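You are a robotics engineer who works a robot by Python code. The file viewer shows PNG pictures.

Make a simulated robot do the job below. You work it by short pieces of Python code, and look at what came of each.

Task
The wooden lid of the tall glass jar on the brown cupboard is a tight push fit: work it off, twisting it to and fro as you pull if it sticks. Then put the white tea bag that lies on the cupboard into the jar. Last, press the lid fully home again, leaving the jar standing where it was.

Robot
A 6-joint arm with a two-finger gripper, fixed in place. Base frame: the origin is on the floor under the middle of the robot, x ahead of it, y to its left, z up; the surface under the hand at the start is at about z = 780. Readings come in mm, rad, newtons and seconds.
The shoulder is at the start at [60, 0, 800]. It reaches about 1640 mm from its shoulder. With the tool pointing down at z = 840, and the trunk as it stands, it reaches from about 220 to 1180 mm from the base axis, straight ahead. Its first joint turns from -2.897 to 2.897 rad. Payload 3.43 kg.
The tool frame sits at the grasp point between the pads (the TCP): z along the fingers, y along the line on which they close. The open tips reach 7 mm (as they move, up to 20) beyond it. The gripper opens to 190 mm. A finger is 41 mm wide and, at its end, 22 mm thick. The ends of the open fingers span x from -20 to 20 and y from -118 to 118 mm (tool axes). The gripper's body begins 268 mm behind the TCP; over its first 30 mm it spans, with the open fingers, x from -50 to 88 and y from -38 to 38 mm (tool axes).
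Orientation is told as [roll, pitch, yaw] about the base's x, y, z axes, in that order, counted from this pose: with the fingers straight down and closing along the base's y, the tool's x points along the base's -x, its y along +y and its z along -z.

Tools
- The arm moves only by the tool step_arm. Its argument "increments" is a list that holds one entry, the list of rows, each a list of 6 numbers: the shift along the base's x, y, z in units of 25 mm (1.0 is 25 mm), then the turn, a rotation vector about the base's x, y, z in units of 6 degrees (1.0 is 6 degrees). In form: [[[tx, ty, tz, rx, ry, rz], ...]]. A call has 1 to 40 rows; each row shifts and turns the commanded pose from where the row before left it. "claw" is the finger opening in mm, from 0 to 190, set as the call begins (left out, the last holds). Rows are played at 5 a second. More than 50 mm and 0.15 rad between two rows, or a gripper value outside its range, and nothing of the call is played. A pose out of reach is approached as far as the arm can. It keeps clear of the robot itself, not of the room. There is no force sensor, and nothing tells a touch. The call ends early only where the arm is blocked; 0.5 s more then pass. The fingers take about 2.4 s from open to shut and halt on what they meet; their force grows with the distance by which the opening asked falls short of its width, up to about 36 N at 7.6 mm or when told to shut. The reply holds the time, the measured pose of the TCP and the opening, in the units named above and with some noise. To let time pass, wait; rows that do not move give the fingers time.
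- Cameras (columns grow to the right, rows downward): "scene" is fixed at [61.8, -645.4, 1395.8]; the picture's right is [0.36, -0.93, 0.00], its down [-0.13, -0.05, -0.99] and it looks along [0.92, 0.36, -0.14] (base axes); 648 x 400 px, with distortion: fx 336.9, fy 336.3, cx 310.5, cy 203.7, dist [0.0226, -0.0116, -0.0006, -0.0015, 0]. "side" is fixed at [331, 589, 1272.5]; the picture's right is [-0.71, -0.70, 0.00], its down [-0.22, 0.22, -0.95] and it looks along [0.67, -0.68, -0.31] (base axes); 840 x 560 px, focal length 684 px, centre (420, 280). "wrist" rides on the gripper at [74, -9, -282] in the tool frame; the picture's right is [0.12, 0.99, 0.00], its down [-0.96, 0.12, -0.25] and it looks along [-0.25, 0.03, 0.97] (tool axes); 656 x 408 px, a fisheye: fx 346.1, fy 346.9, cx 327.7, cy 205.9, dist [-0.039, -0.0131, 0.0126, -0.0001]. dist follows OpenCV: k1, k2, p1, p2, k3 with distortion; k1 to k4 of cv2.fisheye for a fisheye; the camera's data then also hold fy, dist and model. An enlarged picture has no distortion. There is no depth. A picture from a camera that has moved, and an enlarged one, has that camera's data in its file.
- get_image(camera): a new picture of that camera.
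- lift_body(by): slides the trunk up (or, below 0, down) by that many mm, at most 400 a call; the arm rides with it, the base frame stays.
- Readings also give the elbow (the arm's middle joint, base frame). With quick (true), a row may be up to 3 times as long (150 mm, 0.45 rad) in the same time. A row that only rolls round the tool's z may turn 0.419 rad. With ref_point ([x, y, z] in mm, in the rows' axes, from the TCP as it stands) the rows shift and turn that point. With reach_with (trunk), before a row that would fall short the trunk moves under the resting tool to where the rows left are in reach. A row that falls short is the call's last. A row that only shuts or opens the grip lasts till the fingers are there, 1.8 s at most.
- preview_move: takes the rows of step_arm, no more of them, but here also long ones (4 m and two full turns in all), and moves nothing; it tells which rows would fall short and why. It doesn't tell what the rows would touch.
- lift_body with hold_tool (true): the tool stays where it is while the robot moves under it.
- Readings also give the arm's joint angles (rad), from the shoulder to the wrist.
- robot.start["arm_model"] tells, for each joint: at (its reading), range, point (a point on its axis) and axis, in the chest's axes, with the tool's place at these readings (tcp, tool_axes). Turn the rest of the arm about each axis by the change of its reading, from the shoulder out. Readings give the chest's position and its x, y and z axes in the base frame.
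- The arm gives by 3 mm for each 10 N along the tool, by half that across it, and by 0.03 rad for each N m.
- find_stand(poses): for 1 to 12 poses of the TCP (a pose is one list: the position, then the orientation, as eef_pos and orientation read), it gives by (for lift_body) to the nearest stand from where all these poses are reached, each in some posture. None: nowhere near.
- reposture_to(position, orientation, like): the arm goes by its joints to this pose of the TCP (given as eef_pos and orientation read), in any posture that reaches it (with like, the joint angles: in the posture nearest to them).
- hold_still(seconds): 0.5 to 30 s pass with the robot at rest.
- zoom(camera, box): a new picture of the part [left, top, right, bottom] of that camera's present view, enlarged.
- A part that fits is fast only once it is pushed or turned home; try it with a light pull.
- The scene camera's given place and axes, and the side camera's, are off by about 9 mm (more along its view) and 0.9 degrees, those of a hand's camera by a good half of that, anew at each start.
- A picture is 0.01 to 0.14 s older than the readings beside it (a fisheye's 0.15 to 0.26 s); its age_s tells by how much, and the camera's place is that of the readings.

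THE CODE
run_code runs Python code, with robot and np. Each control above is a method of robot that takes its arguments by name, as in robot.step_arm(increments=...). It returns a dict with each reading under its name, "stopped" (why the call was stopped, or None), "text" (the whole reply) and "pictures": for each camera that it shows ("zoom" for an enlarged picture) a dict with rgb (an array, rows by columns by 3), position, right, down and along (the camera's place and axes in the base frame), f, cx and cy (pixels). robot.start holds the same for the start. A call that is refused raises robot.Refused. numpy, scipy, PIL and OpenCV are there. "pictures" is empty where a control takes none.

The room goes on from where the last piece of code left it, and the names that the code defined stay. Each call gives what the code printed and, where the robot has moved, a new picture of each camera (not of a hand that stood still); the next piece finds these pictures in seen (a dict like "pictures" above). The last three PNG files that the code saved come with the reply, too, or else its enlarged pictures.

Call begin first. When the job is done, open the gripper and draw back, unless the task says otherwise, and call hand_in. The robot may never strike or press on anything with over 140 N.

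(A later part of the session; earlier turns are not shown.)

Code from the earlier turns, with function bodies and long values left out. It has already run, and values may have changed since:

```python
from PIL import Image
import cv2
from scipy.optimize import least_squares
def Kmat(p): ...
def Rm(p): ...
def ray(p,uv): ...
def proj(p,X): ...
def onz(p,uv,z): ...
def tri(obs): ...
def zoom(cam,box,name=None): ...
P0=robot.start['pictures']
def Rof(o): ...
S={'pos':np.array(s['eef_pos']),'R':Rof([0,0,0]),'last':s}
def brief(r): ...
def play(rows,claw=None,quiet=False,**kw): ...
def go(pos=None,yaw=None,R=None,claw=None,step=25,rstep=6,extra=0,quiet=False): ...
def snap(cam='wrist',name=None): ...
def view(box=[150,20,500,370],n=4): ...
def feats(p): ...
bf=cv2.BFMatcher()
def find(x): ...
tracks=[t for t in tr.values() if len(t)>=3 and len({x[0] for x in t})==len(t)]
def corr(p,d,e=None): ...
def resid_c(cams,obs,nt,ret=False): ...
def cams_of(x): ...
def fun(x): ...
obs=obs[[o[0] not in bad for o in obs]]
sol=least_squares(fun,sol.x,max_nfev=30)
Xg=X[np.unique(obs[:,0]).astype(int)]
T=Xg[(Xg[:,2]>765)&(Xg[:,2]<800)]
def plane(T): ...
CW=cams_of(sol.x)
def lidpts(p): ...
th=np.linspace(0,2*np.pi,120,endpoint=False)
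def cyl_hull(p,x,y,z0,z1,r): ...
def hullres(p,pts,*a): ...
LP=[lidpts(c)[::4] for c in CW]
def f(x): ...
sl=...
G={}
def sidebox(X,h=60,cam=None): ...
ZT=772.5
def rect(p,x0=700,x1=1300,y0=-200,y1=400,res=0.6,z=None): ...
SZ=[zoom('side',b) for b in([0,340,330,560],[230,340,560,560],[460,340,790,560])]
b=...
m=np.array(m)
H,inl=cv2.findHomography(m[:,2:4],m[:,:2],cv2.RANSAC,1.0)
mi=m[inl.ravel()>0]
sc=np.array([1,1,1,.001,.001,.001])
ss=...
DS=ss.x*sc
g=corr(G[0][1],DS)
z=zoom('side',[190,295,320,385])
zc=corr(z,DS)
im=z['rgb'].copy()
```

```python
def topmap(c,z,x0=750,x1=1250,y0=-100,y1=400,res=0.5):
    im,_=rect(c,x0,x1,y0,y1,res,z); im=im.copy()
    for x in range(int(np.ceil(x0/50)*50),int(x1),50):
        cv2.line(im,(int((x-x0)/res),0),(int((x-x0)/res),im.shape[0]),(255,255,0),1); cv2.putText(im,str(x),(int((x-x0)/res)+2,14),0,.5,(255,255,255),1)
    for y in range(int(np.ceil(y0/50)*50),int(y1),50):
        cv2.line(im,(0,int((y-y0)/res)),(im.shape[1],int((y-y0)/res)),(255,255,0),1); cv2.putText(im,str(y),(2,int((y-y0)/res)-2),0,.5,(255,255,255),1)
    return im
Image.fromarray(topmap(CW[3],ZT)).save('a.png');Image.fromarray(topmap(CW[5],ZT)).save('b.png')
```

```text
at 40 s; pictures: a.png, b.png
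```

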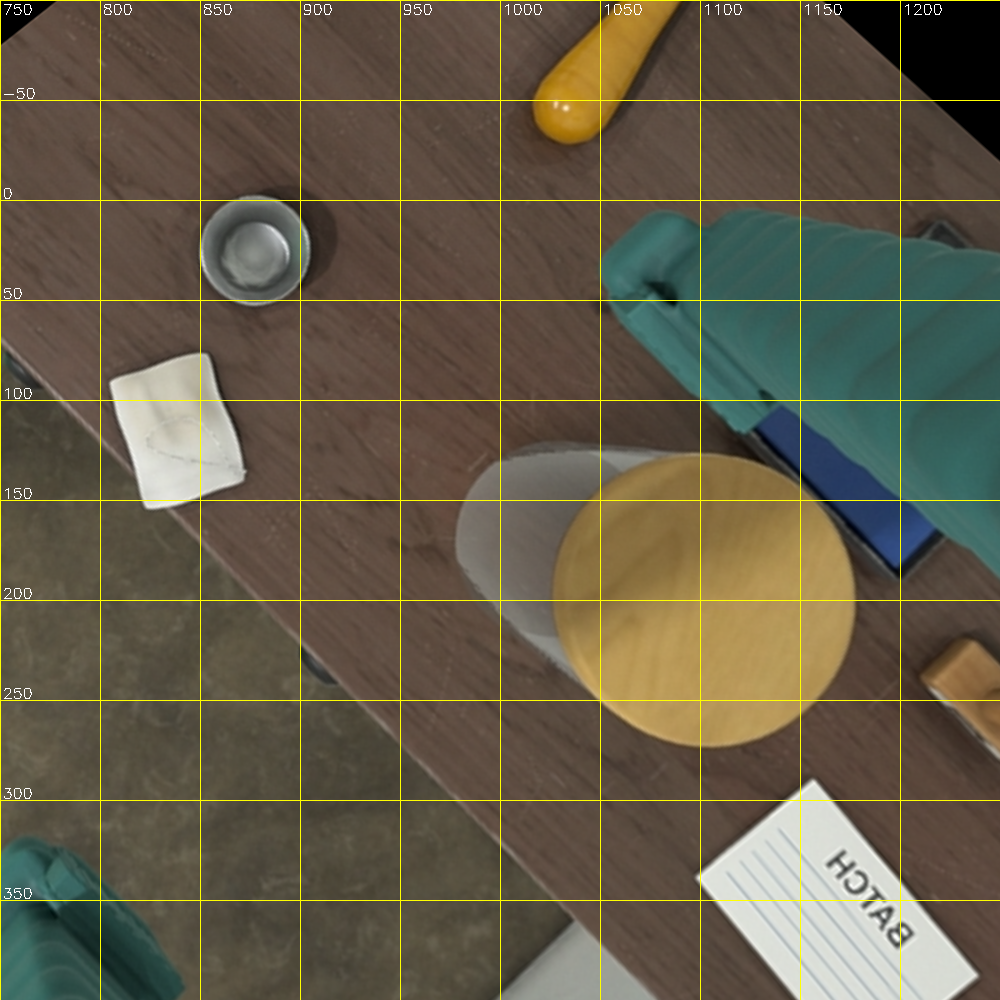

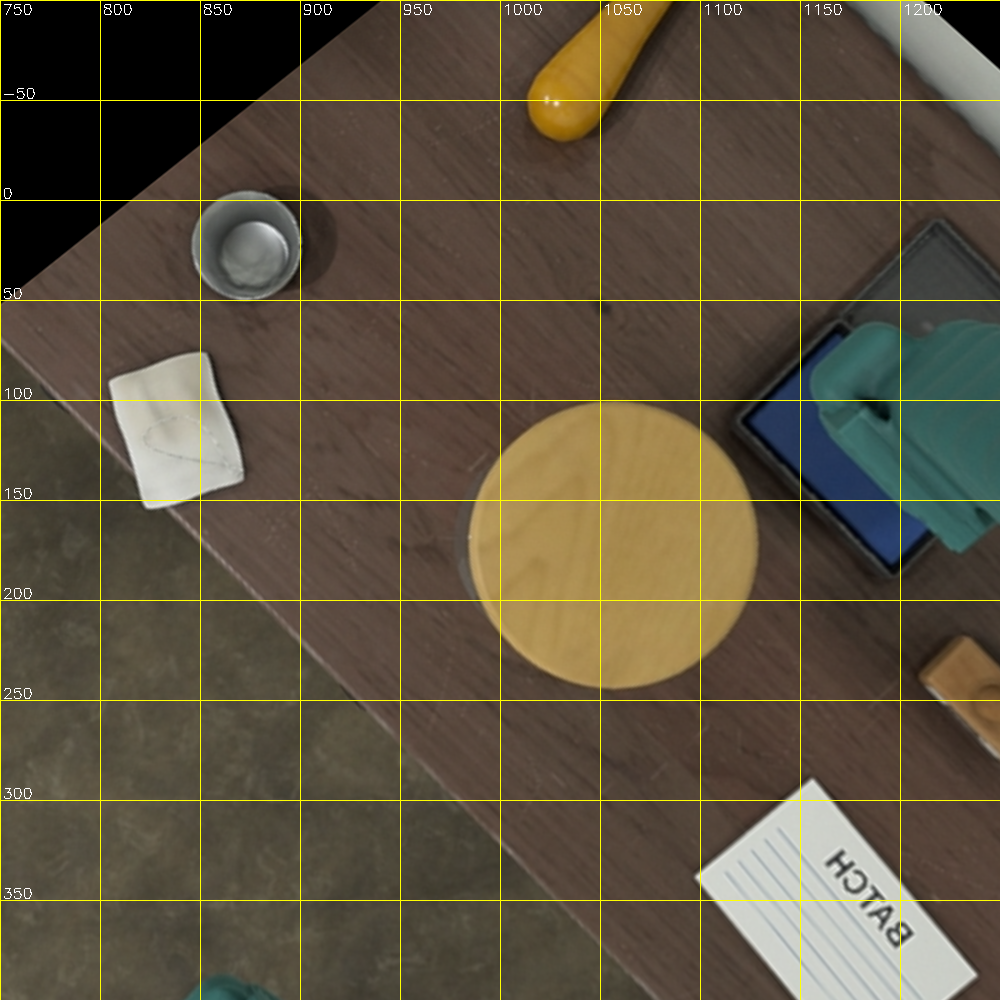

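```python
go([955,20,1030]); go([955,20,830]); go([955,20,806],step=8,extra=1)
SIDE=corr(P0['side'],DS)
b=sidebox(S['pos']+[0,0,-15],32,SIDE)
def green(rgb):
    r,g,bb=[rgb[...,i].astype(int) for i in range(3)]
    return ((g>r+10)&(bb>r+6))
def shift(a,b_,box):
    x0,y0,x1,y1=box
    A=cv2.cvtColor(a,cv2.COLOR_RGB2GRAY).astype(np.float32);B=cv2.cvtColor(b_,cv2.COLOR_RGB2GRAY).astype(np.float32)
    res=cv2.matchTemplate(B,A[y0:y1,x0:x1],cv2.TM_CCOEFF_NORMED); _,mx,_,(x,y)=cv2.minMaxLoc(res)
    def sub(l,c,r): return 0.5*(l-r)/(l-2*c+r)
    dx=sub(*res[y,x-1:x+2]) if 0<x<res.shape[1]-1 else 0; dy=sub(*res[y-1:y+2,x]) if 0<y<res.shape[0]-1 else 0
    return np.array([x+dx-x0,y+dy-y0]),mx
z0=zoom('side',b,'a.png'); print(z0['f'],b)
```

```text
t 42.1 pos [955.6, 20.4, 1029.0] ori [0.003, 0.001, -0.78] w 0.1 stop None | cmd [ 955.   20. 1030.]
t 44.2 pos [953.6, 19.9, 829.3] ori [-0.001, -0.003, -0.78] w 0.1 stop None | cmd [955.  20. 830.]
t 45.3 pos [955.1, 21.2, 804.6] ori [0.0, -0.003, -0.78] w 0.1 stop None | cmd [955.  20. 806.]
5985.4 [np.float64(332.3480859048857), np.float64(381.1338782463192), np.float64(428.3480859048857), np.float64(445.1338782463192)]
at 45 s; pictures: scene, wrist, side, a.png
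```

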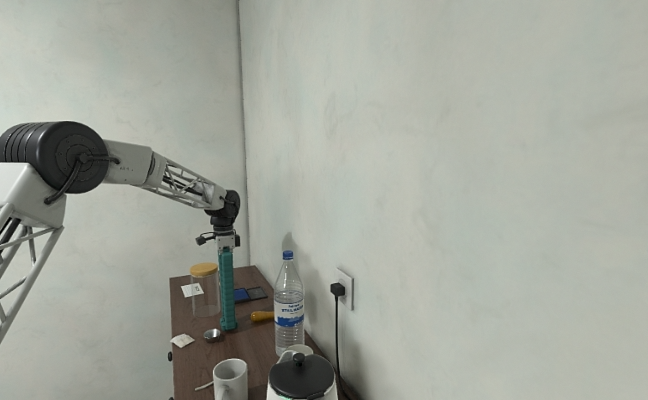

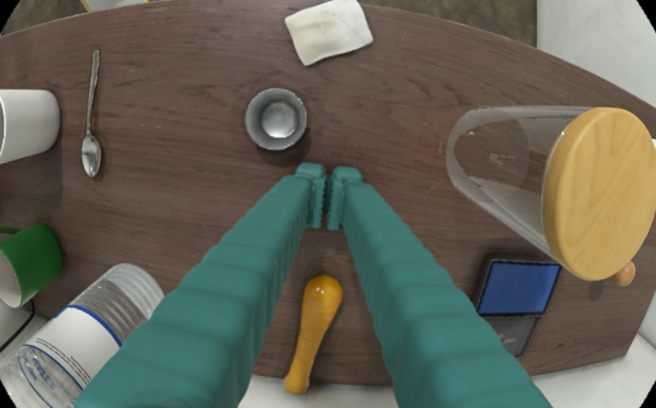

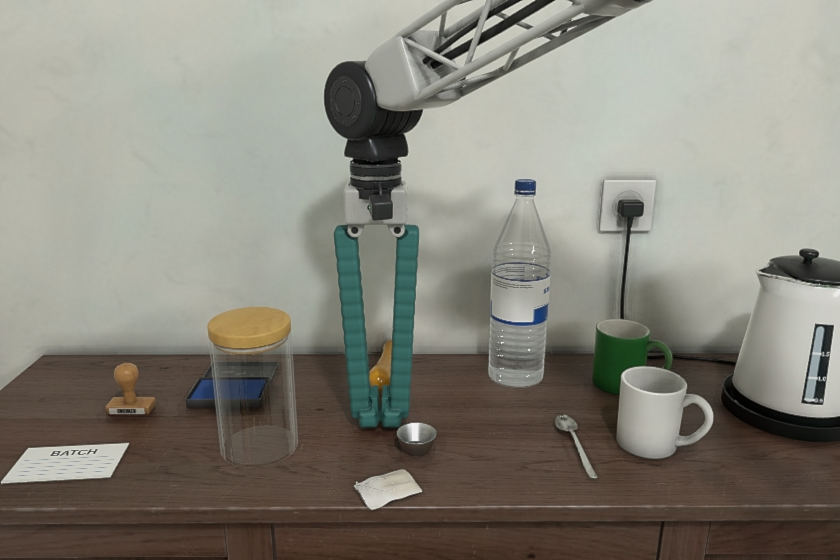

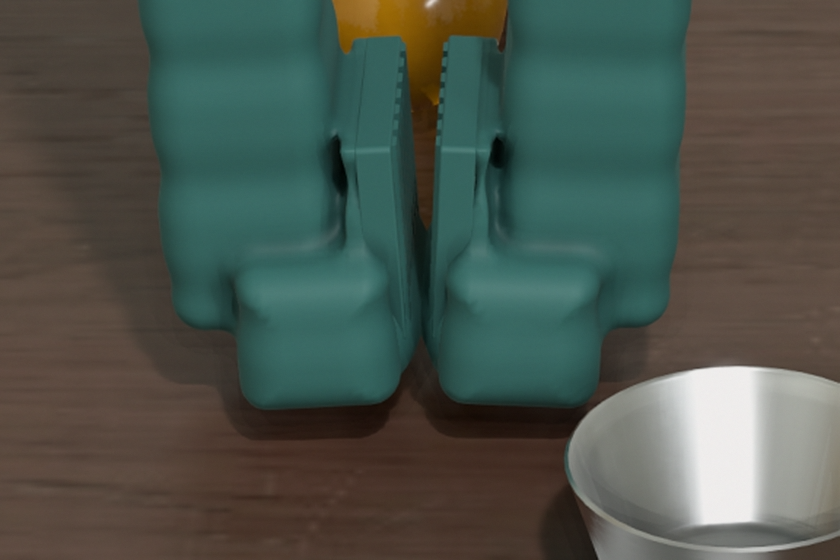

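```python
tb=(230,240,600,400); log=[]
for k in range(14):
    r=play([[0,0,-1/25,0,0,0],[0]*6],quiet=True)
    z=zoom('side',b); d,q=shift(z0['rgb'],z['rgb'],tb)
    log.append(d[1]); print(S['pos'][2],r['eef_pos'],r['orientation'],d,round(q,3))
    if k>=3 and log[-1]-log[-3]<4: break
Image.fromarray(z['rgb']).save('a.png'); zt=z
go(S['pos']+[0,0,15],step=5,extra=1)
```

```text
804.9999999999999 [955.1, 21.0, 803.6] [0.0, -0.003, -0.78] [ 3.81 10.77] 0.981
803.9999999999999 [955.1, 20.9, 803.5] [0.0, -0.003, -0.78] [ 2.77 10.07] 0.985
802.9999999999999 [955.1, 20.9, 803.5] [0.0, -0.003, -0.78] [ 2.88 10.14] 0.985
801.9999999999999 [954.5, 21.8, 800.9] [0.0, -0.003, -0.78] [ 2.39 20.76] 0.948
800.9999999999999 [954.3, 20.6, 800.3] [0.0, -0.003, -0.78] [ 6.87 28.46] 0.905
799.9999999999999 [954.1, 20.3, 799.4] [0.0, -0.003, -0.78] [ 4.24 30.87] 0.904
798.9999999999999 [954.1, 20.3, 799.4] [0.0, -0.003, -0.78] [ 4.32 30.99] 0.903
t 50.3 pos [953.1, 20.6, 814.4] ori [0.0, -0.003, -0.78] w 0.1 stop None | cmd [955.  20. 814.]
at 50 s; pictures: scene, wrist, side, a.png
```

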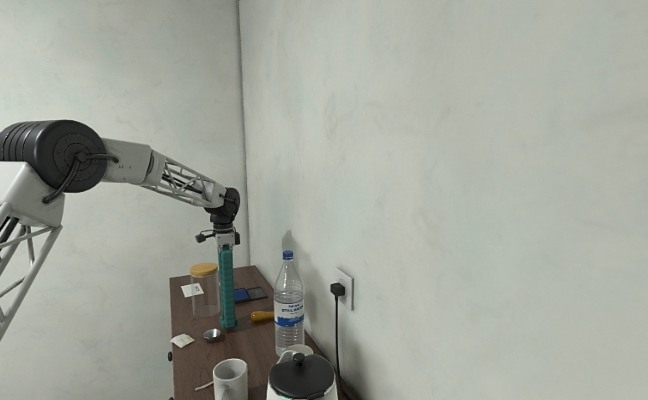

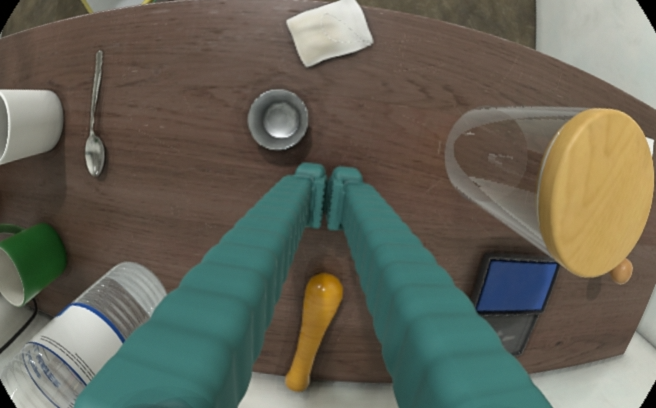

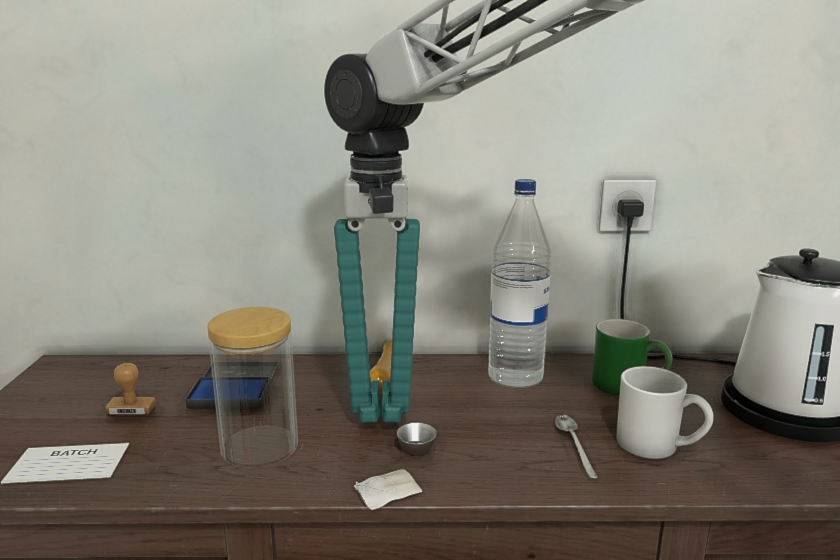

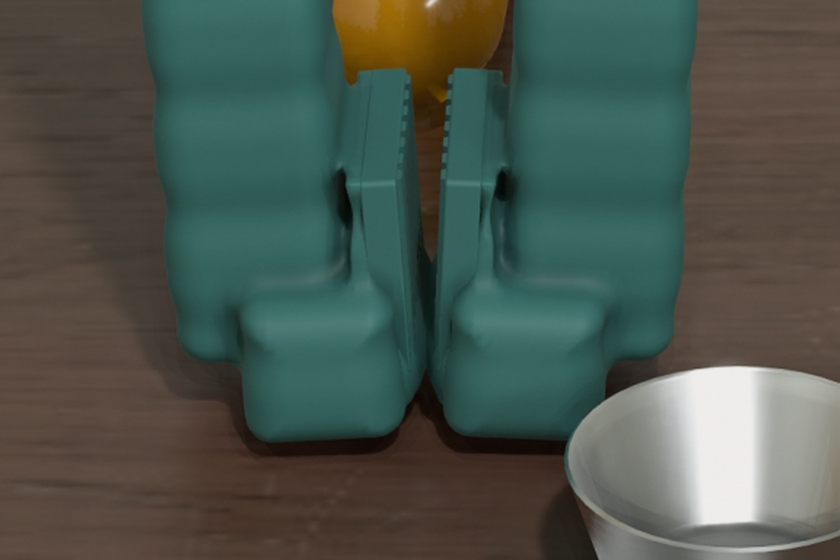

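```python
for zz in (799,797,795,793.5):
    r=go([955,20,zz],step=4,extra=2,quiet=True)
    z=zoom('side',b); d,q=shift(z0['rgb'],z['rgb'],tb)
    print(S['pos'][2],r['eef_pos'],r['orientation'],d,round(q,3))
    if r['eef_pos'][2]-zz>2.8: break
Image.fromarray(z['rgb']).save('a.png'); zt=z
go(S['pos']+[0,0,20],step=5,extra=1)
```

```text
798.9999999999999 [954.7, 19.9, 800.0] [0.0, -0.002, -0.78] [ 7.   31.31] 0.893
797.0 [954.6, 19.9, 799.9] [0.0, -0.002, -0.78] [ 7.08 31.47] 0.892
t 53.5 pos [953.4, 20.5, 815.2] ori [0.0, -0.003, -0.78] w 0.1 stop None | cmd [955.  20. 817.]
at 53 s; pictures: scene, wrist, side, a.png
```

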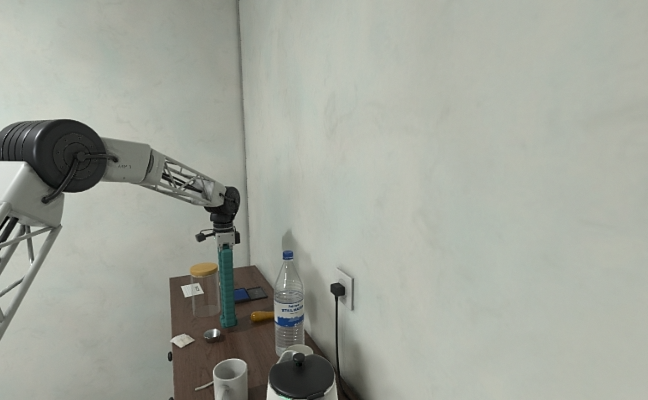

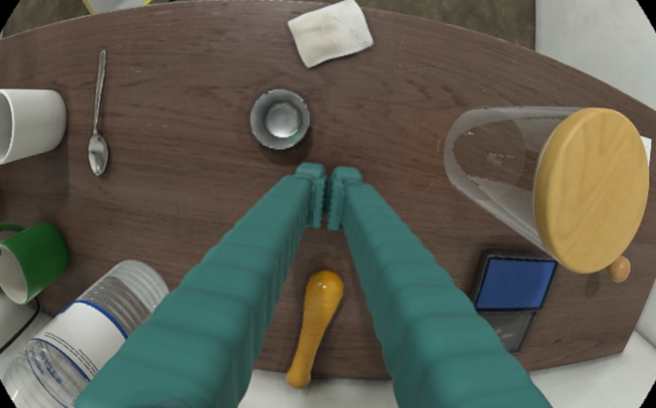

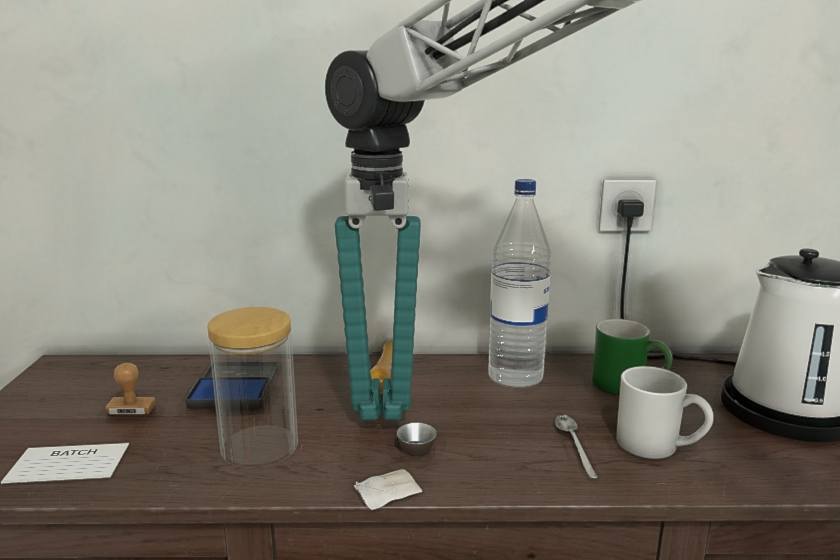

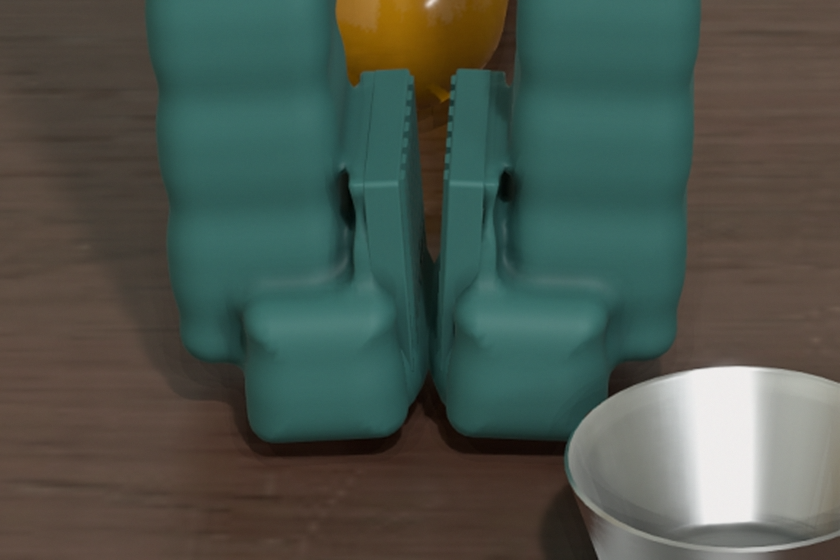

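```python
e,X=resid_c(cams_of(sol.x),obs,len(tracks),True)
used=np.zeros(len(tracks),bool); used[np.unique(obs[:,0]).astype(int)]=True
mT=used&(abs(X[:,2]-772.5)<3); mF=used&(abs(X[:,2]+12)<8)
def fun2(x):
    e,X=resid_c(cams_of(x),obs,len(tracks),True)
    return np.r_[e.ravel()/0.5,x[:3]/4,x[3:6]/7,(x[6:].reshape(-1,6)/[.7,.7,.7,1.5,1.5,1.5]).ravel(),(X[mT,2].mean()-779.5)/0.3,(X[mF,2].mean())/3]
sol2=least_squares(fun2,sol.x,max_nfev=20); print(sol2.x[:6],sol2.fun[-2:])
DW=sol2.x[:6]*sc; CW=cams_of(sol2.x); ZT0=ZT; ZT=779.5
e,X2=resid_c(CW,obs,len(tracks),True)
Aff=np.linalg.lstsq(np.c_[X[mT,:2],np.ones(mT.sum())],X2[mT,:2],rcond=None)[0]; print(Aff*[[1000],[1000],[1]])
mi2=mi.copy(); mi2[:,2:4]=np.c_[mi[:,2:4],np.ones(len(mi))]@Aff; mi2[:,4]=ZT
ss=least_squares(lambda x:np.r_[(proj(corr(P0['side'],x*sc),mi2[:,2:])-mi2[:,:2]).ravel()/0.5,x[:3]/9,x[3:]/15],np.zeros(6),loss='soft_l1')
DS=ss.x*sc; SIDE=corr(P0['side'],DS); print(ss.x)
print('tip edge pred',proj(corr(G[0][1],DS),np.array([858.3,200.6,1028.6-20])+np.array([-.707,.707,0])*18),'seen 378,378')
print('tip edge pred',proj(corr(zt,DS),np.array([954.6,20,799.8-20])+np.array([-.707,.707,0])*18),'seen 424,441')
def fit(f,x0,h=0.2,loss='cauchy'):
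    n=len(x0); return least_squares(f,x0,loss=loss,jac=lambda x:np.array([(f(x+h*e)-f(x-h*e))/(2*h) for e in np.eye(n)]).T)
zs0=zoom('side',[190,295,320,385]); zs0c=corr(zs0,DS); lps=lidpts(zs0)[::4]
lps=lps[lps[:,1]<260]
def f(x): return np.concatenate([hullres(c,l,x[0],x[1],x[2]-x[4],x[2],x[3]) for c,l in zip(CW,LP)]+[hullres(zs0c,lps,x[0],x[1],x[2]-x[4],x[2],x[3])/3])
sl=fit(f,np.array([1026,170,956,50,13.])); print(sl.x)
def circ(im,c,x,y,z,r,col=(255,0,0)):
    for u in proj(c,np.c_[x+r*np.cos(th),y+r*np.sin(th),np.full(120,z)]): cv2.circle(im,(int(round(u[0])),int(round(u[1]))),1,col,-1)
im=zs0['rgb'].copy(); x=sl.x
circ(im,zs0c,x[0],x[1],x[2],x[3]);circ(im,zs0c,x[0],x[1],x[2]-x[4],x[3]); circ(im,zs0c,x[0],x[1],x[2]-x[4]-10,x[3]-4,(0,255,0))
Image.fromarray(im).save('a.png')
zb0=zoom('side',[195,395,325,485]); im=zb0['rgb'].copy(); circ(im,corr(zb0,DS),x[0],x[1],ZT,x[3]); Image.fromarray(im).save('b.png')
zoom('side',[215,325,285,365],'c.png');
```

```text
[ 0.39  6.18 -2.49 -5.45  2.13  6.63] [-0.05 -0.29]
[[995.88   0.94]
 [ -1.01 995.94]
 [  3.9   -0.19]]
[ 7.45 -3.04  2.32 -5.74  0.41 -2.29]
tip edge pred [379.68 383.98] seen 378,378
tip edge pred [424.   441.01] seen 424,441
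[1025.91  170.75  957.69   49.84   13.58]
at 53 s; pictures: a.png, b.png, c.png
```

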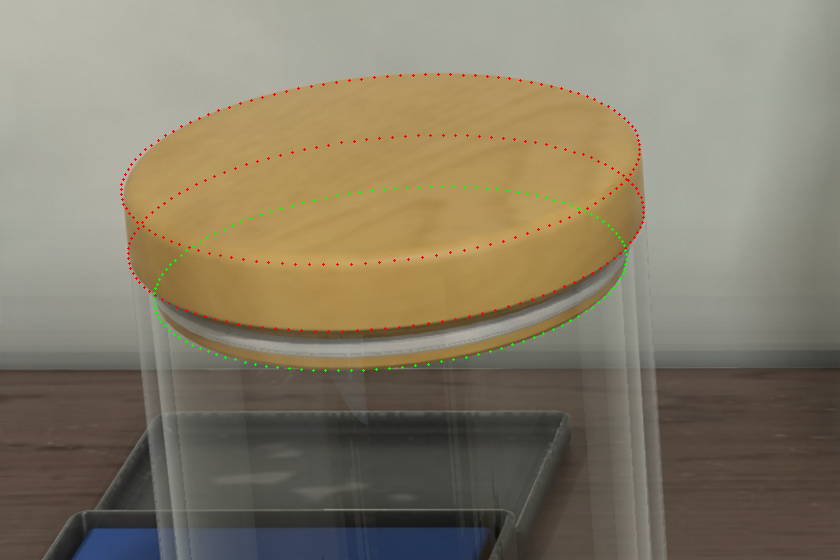

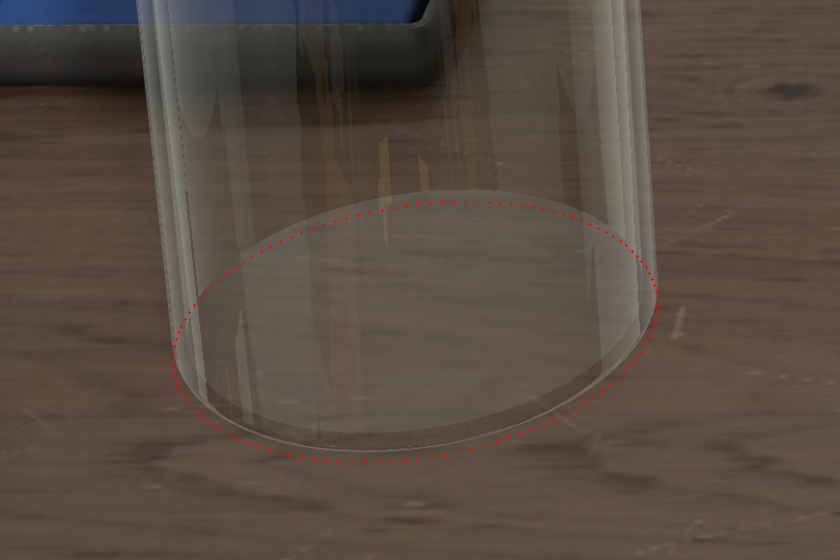

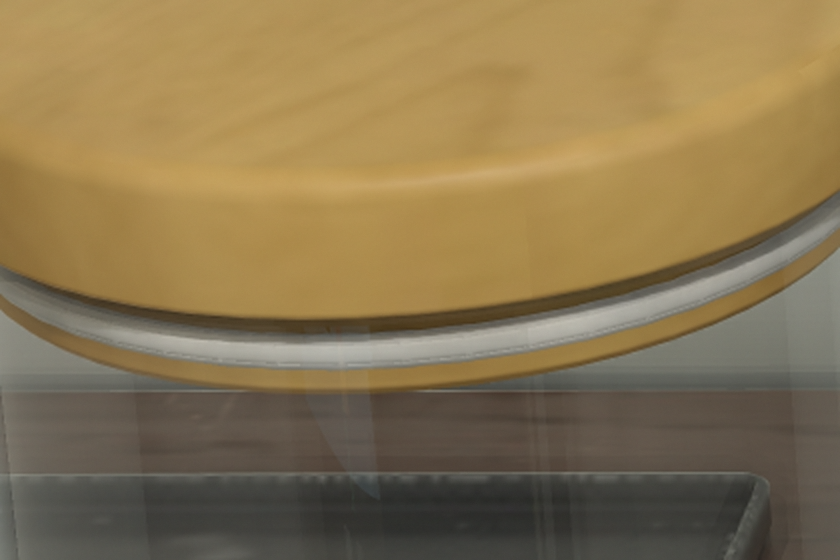

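```python
JAR=np.array([1025.9,170.8])
zsc0=zoom('scene',[170,250,240,295]); zscb0=zoom('scene',[170,285,240,330])
go([955,20,1020]); go([*JAR,1020],claw=135,extra=4)
r=go([*JAR,990],step=10,extra=2)
def lid_from_wrist(ztop=957.7,rad=49.85,thick=13.6,x0=None,name=None,box=[210,100,450,340]):
    z=zoom('wrist',box); c=corr(z,DW); l=lidpts(z)[::3]
    g=cv2.dilate(green(z['rgb']).astype(np.uint8),np.ones((9,9))); l=l[g[l[:,1].astype(int),l[:,0].astype(int)]==0]
    x0=JAR if x0 is None else x0
    so=fit(lambda x:hullres(c,l,x[0],x[1],ztop-thick,ztop,x[2]),np.array([*x0,rad]))
    if name:
        im=z['rgb'].copy(); circ(im,c,so.x[0],so.x[1],ztop,so.x[2]); Image.fromarray(im).save(name)
    return so.x,np.median(abs(so.fun))
print(lid_from_wrist(name='a.png'))
zoom('side',[160,250,340,370],'b.png');
```

```text
t 55.7 pos [955.1, 22.7, 1019.8] ori [0.0, -0.005, -0.78] w 0.1 stop None | cmd [ 955.   20. 1020.]
t 58.1 pos [1023.3, 172.6, 1020.8] ori [0.003, -0.002, -0.782] w 134.9 stop None | cmd [1025.9  170.8 1020. ]
t 59.2 pos [1025.0, 170.3, 989.9] ori [0.001, 0.0, -0.782] w 134.9 stop None | cmd [1025.9  170.8  990. ]
(array([1024.38,  170.4 ,   49.62]), np.float64(0.45950763426717633))
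at 59 s; pictures: scene, wrist, side, a.png, b.png
```

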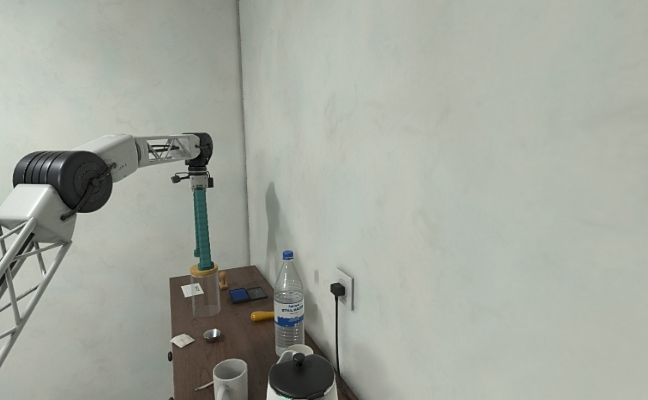

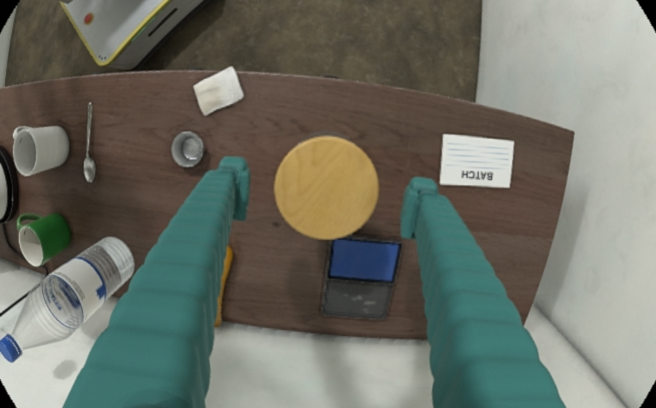

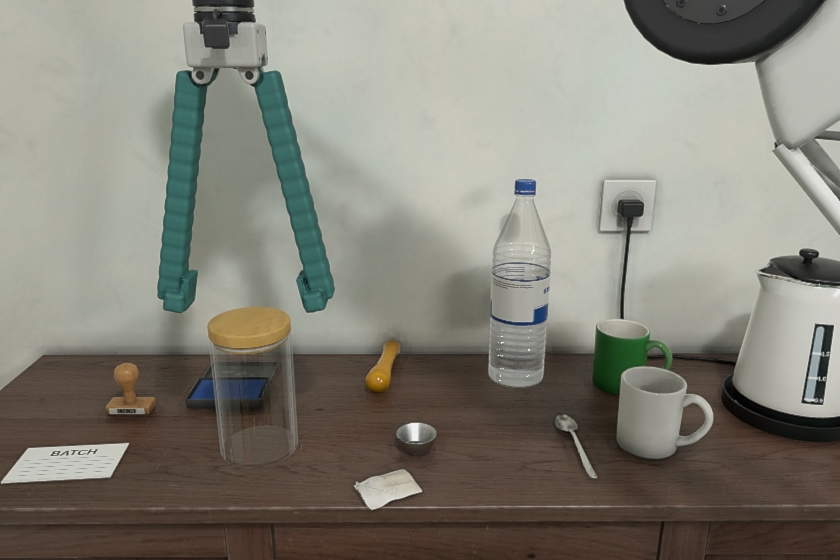

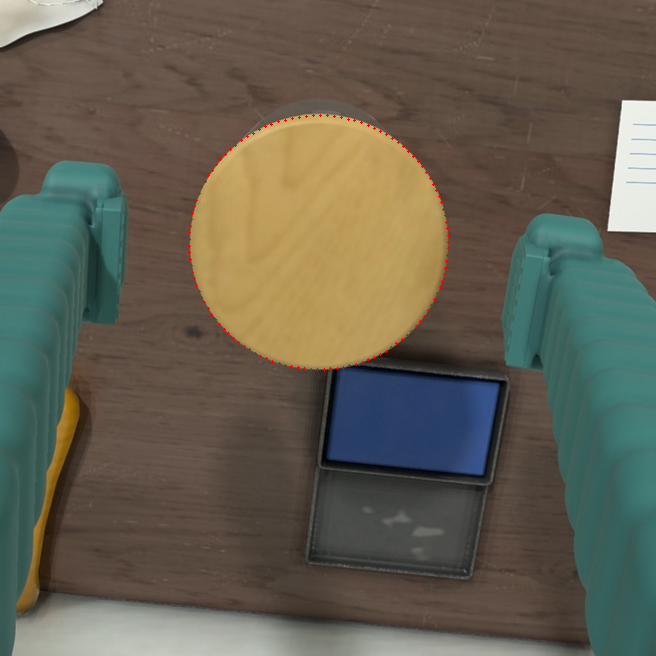

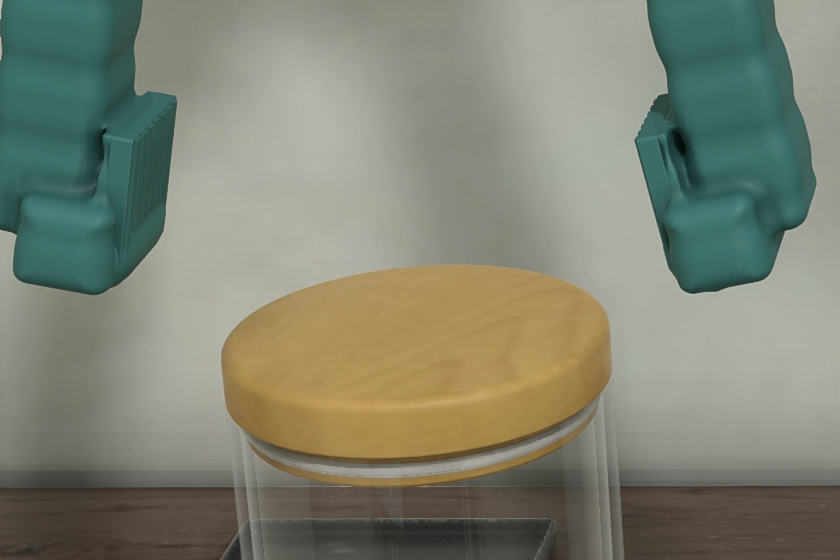

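```python
JAR=np.array([1025.4,170.6])
r=go([*JAR,960.5],step=6,claw=120,extra=2)
r=play([[0]*6]*3,claw=108)
print(lid_from_wrist(name='a.png'))
zoom('side',[175,280,325,380],'b.png'); zoom('scene',[170,245,240,290],'c.png');
```

```text
t 60.9 pos [1024.4, 171.1, 959.0] ori [0.001, 0.0, -0.782] w 119.9 stop None | cmd [1025.4  170.6  960.5]
t 62.1 pos [1024.5, 171.2, 958.6] ori [0.001, 0.0, -0.782] w 108.3 stop None | cmd [1025.4  170.6  960.5]
(array([1024.9 ,  171.69,   49.63]), np.float64(0.5498607141187487))
at 62 s; pictures: scene, wrist, side, a.png, b.png, c.png
```

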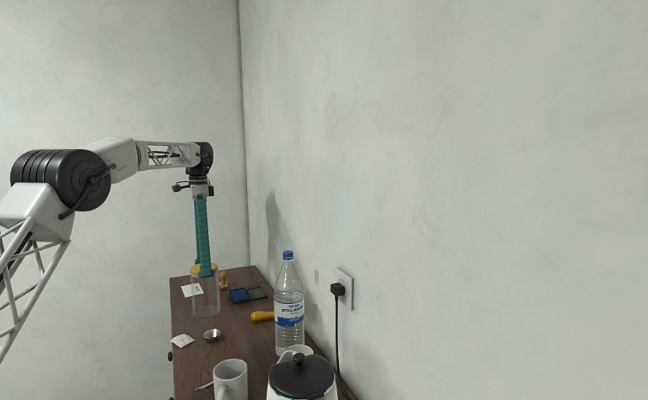

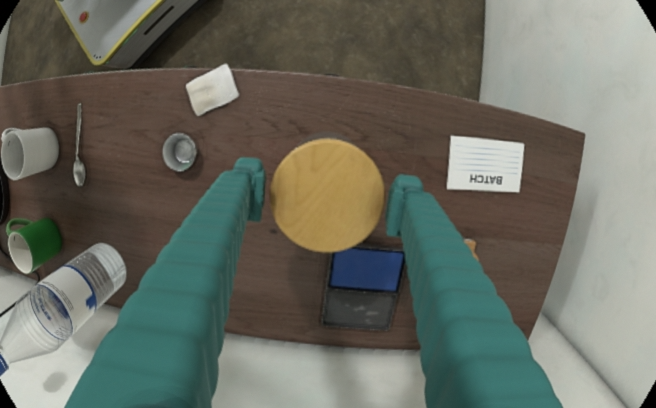

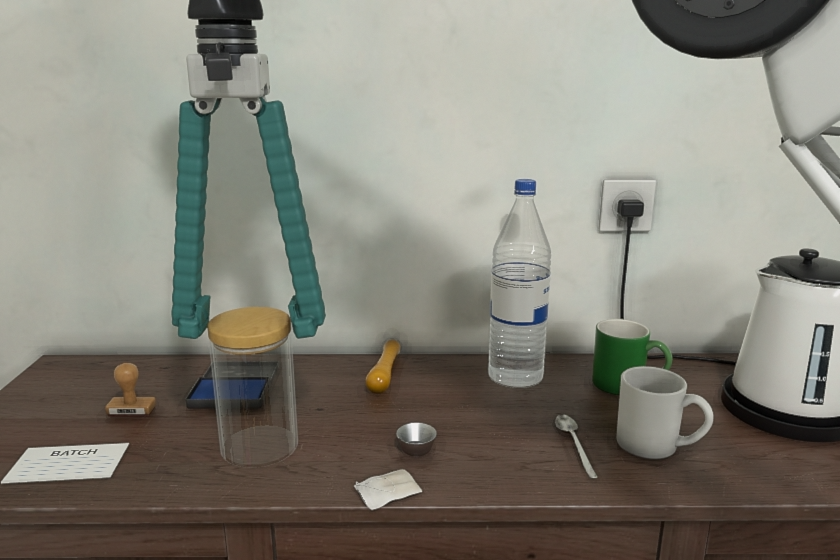

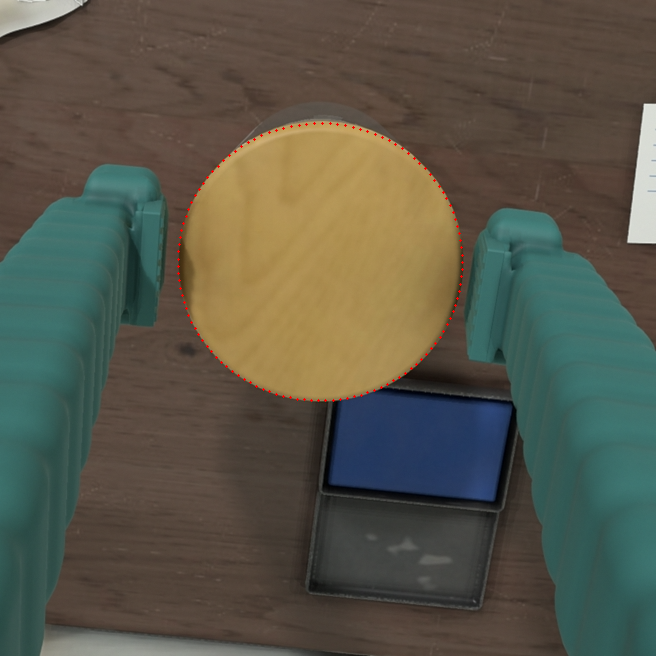

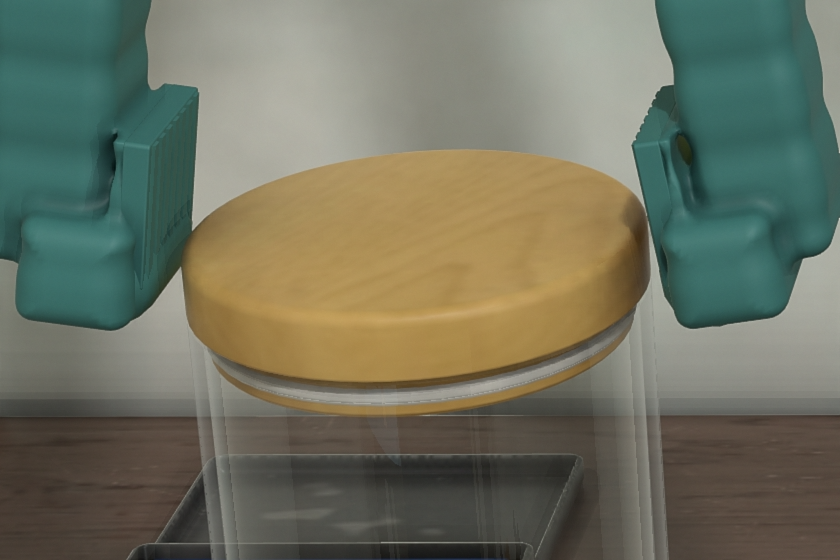

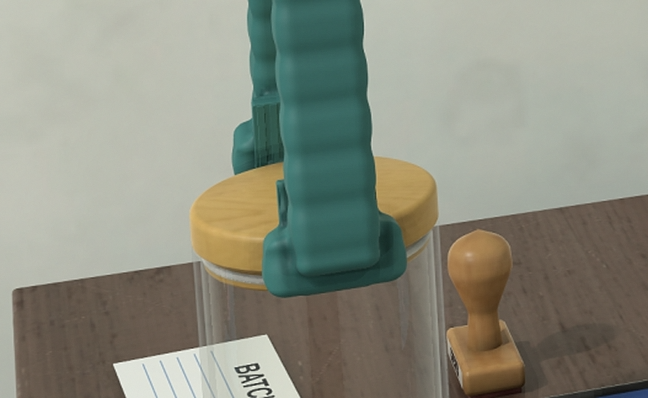

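```python
r=go([1026.0,171.0,962.5],step=6,extra=2)
r=play([[0]*6]*2,claw=101)
r=play([[0]*6]*5,claw=84)
JB=[150,290,360,480]
def look(tag='a.png'):
    a=zoom('side',[175,280,325,380]); b=zoom('side',[195,395,325,485])
    d,q=shift(zb0['rgb'],b['rgb'],(160,300,230,420)) 
    im=b['rgb'].copy(); circ(im,corr(b,DS),1025.9,170.75,ZT+2.5,49.5)
    Image.fromarray(np.vstack([a['rgb'],im[140:]])).save(tag); return a,b
look('a.png'); print(lid_from_wrist(name='b.png'))
```

```text
t 62.8 pos [1024.6, 170.5, 961.1] ori [0.001, 0.0, -0.782] w 108.3 stop None | cmd [1026.   171.   962.5]
t 64.0 pos [1024.8, 170.8, 959.4] ori [0.001, 0.0, -0.782] w 101.3 stop None | cmd [1026.   171.   962.5]
t 65.8 pos [1024.6, 171.5, 961.8] ori [0.001, 0.0, -0.782] w 99.9 stop None | cmd [1026.   171.   962.5]
(array([1025.36,  170.48,   49.76]), np.float64(0.7094181854193702))
at 66 s; pictures: scene, wrist, side, a.png, b.png
```

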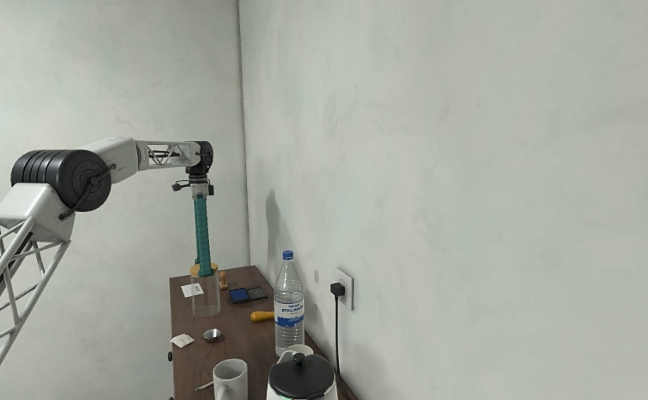

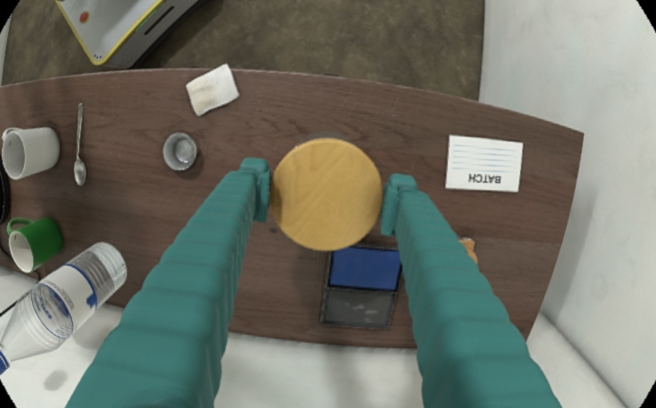

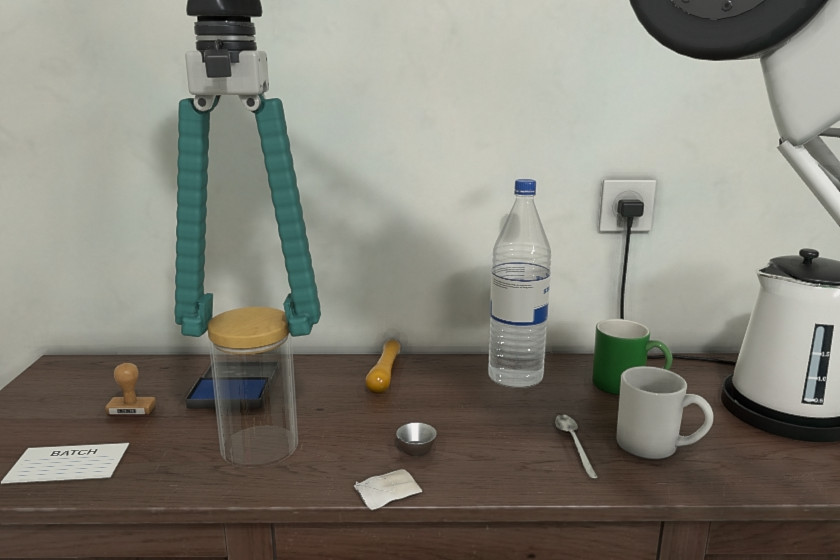

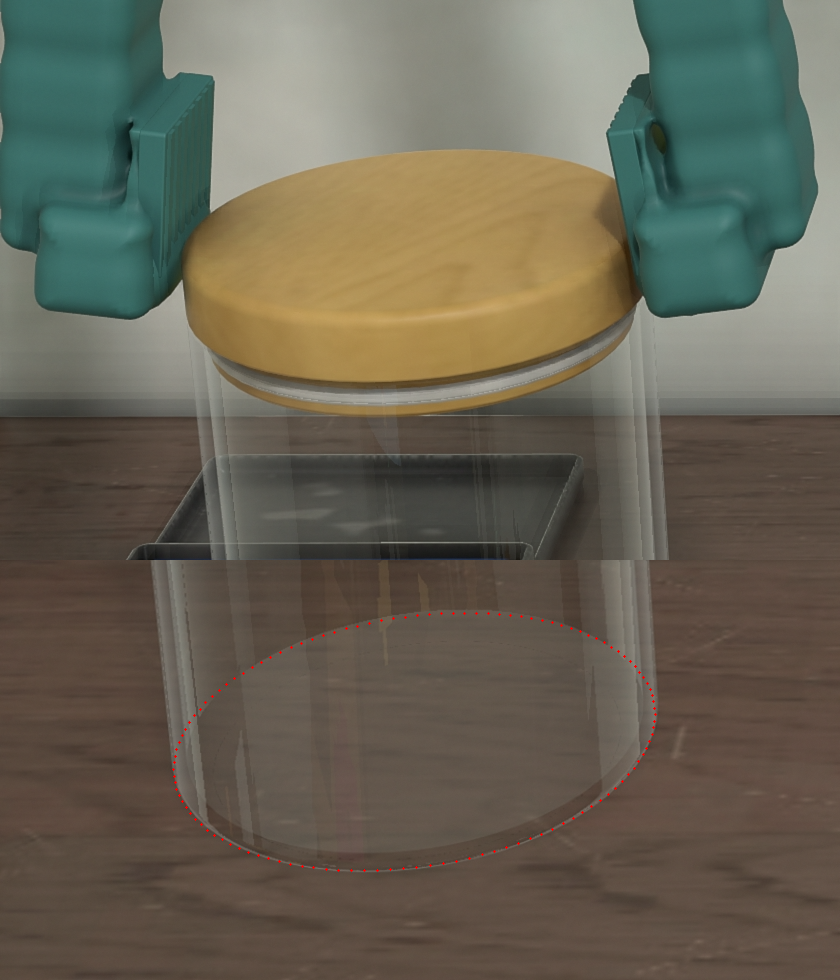

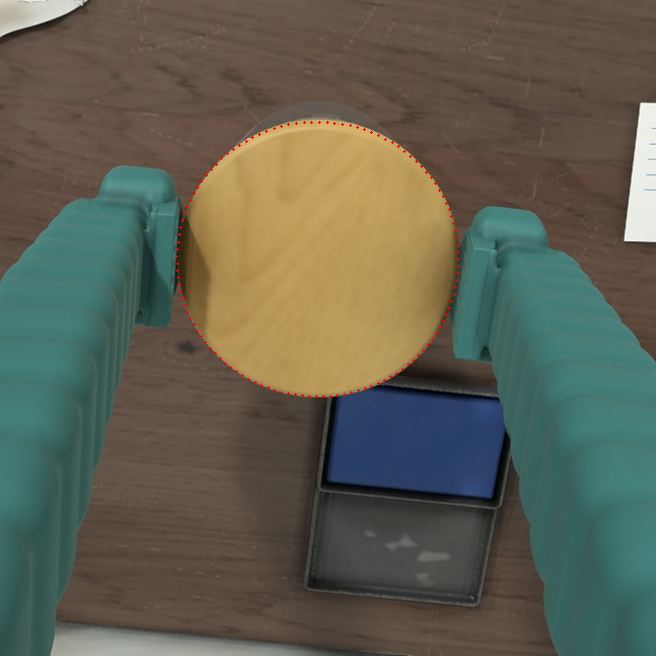

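```python
grip0=dict(r=S['last'],w=zoom('wrist',[210,100,450,340]))
def twist(dz,cycles=2,amp=8,n=2):
    seq=([1]*n+[-1]*(2*n)+[1]*n)*cycles
    return [[0,0,dz/len(seq)/25,0,0,s_*amp/n/6] for s_ in seq]
r=play(twist(5,2)+[[0]*6]); look('a.png'); zoom('wrist',[210,100,450,340],'b.png');
```

```text
t 69.5 pos [1024.6, 173.0, 966.8] ori [-0.002, -0.001, -0.785] w 99.9 stop None | cmd [1026.   171.   967.5]
at 69 s; pictures: scene, wrist, side, a.png, b.png
```

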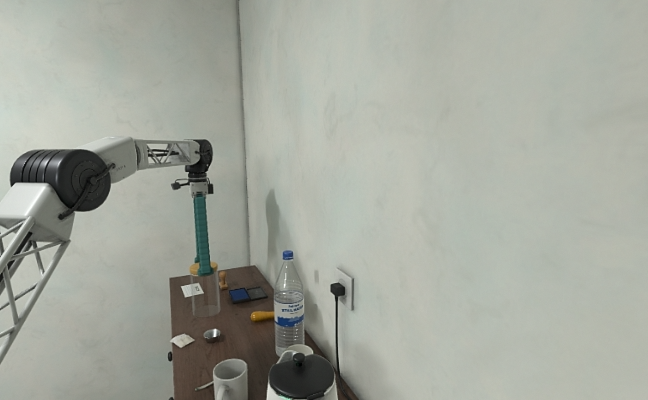

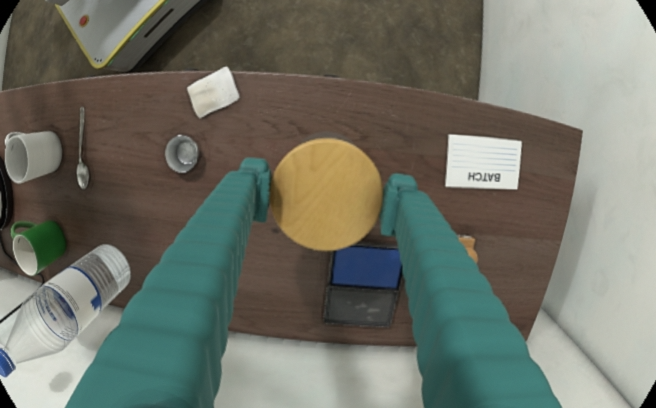

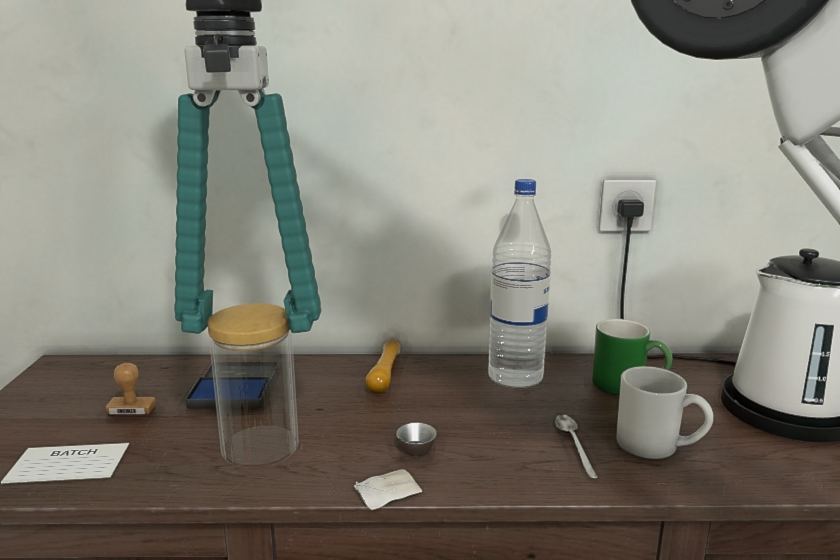

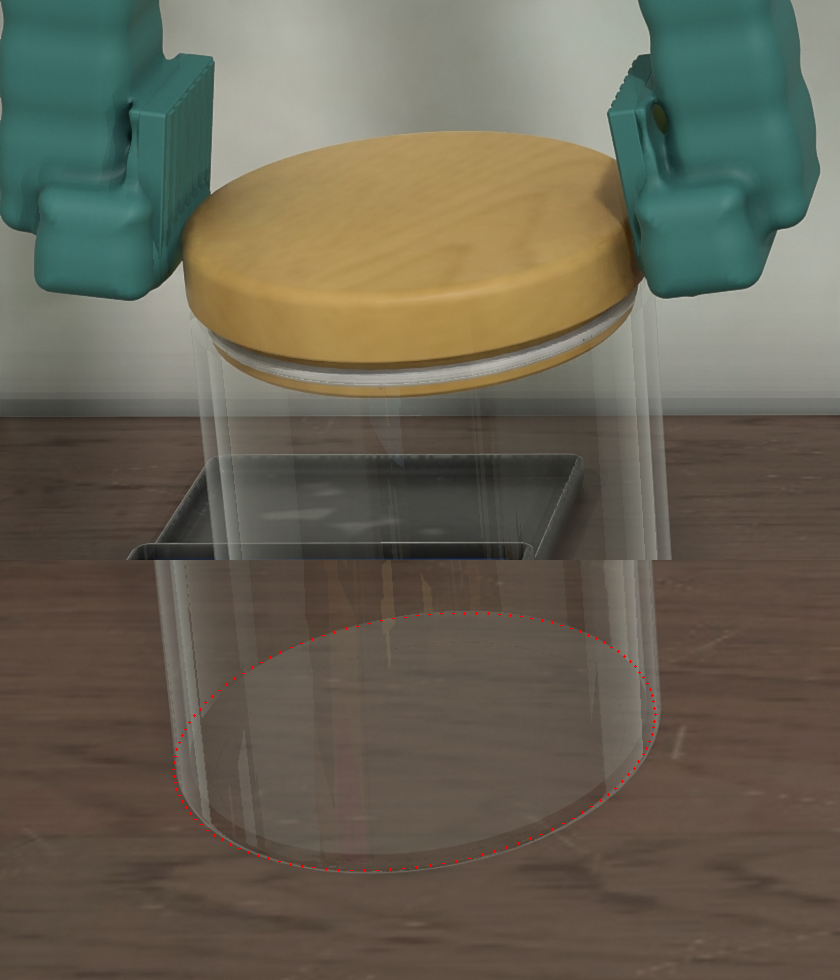

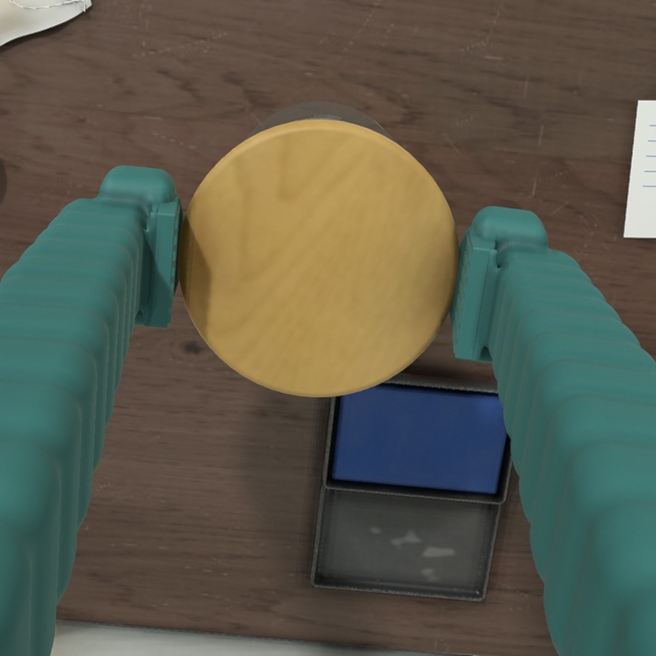

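```python
r=play(twist(8,4)+[[0]*6]); look('a.png'); zoom('scene',[170,245,240,290],'b.png');
```

```text
t 76.3 pos [1024.6, 172.0, 972.4] ori [-0.004, 0.0, -0.785] w 99.9 stop None | cmd [1026.   171.   975.5]
at 76 s; pictures: scene, wrist, side, a.png, b.png
```

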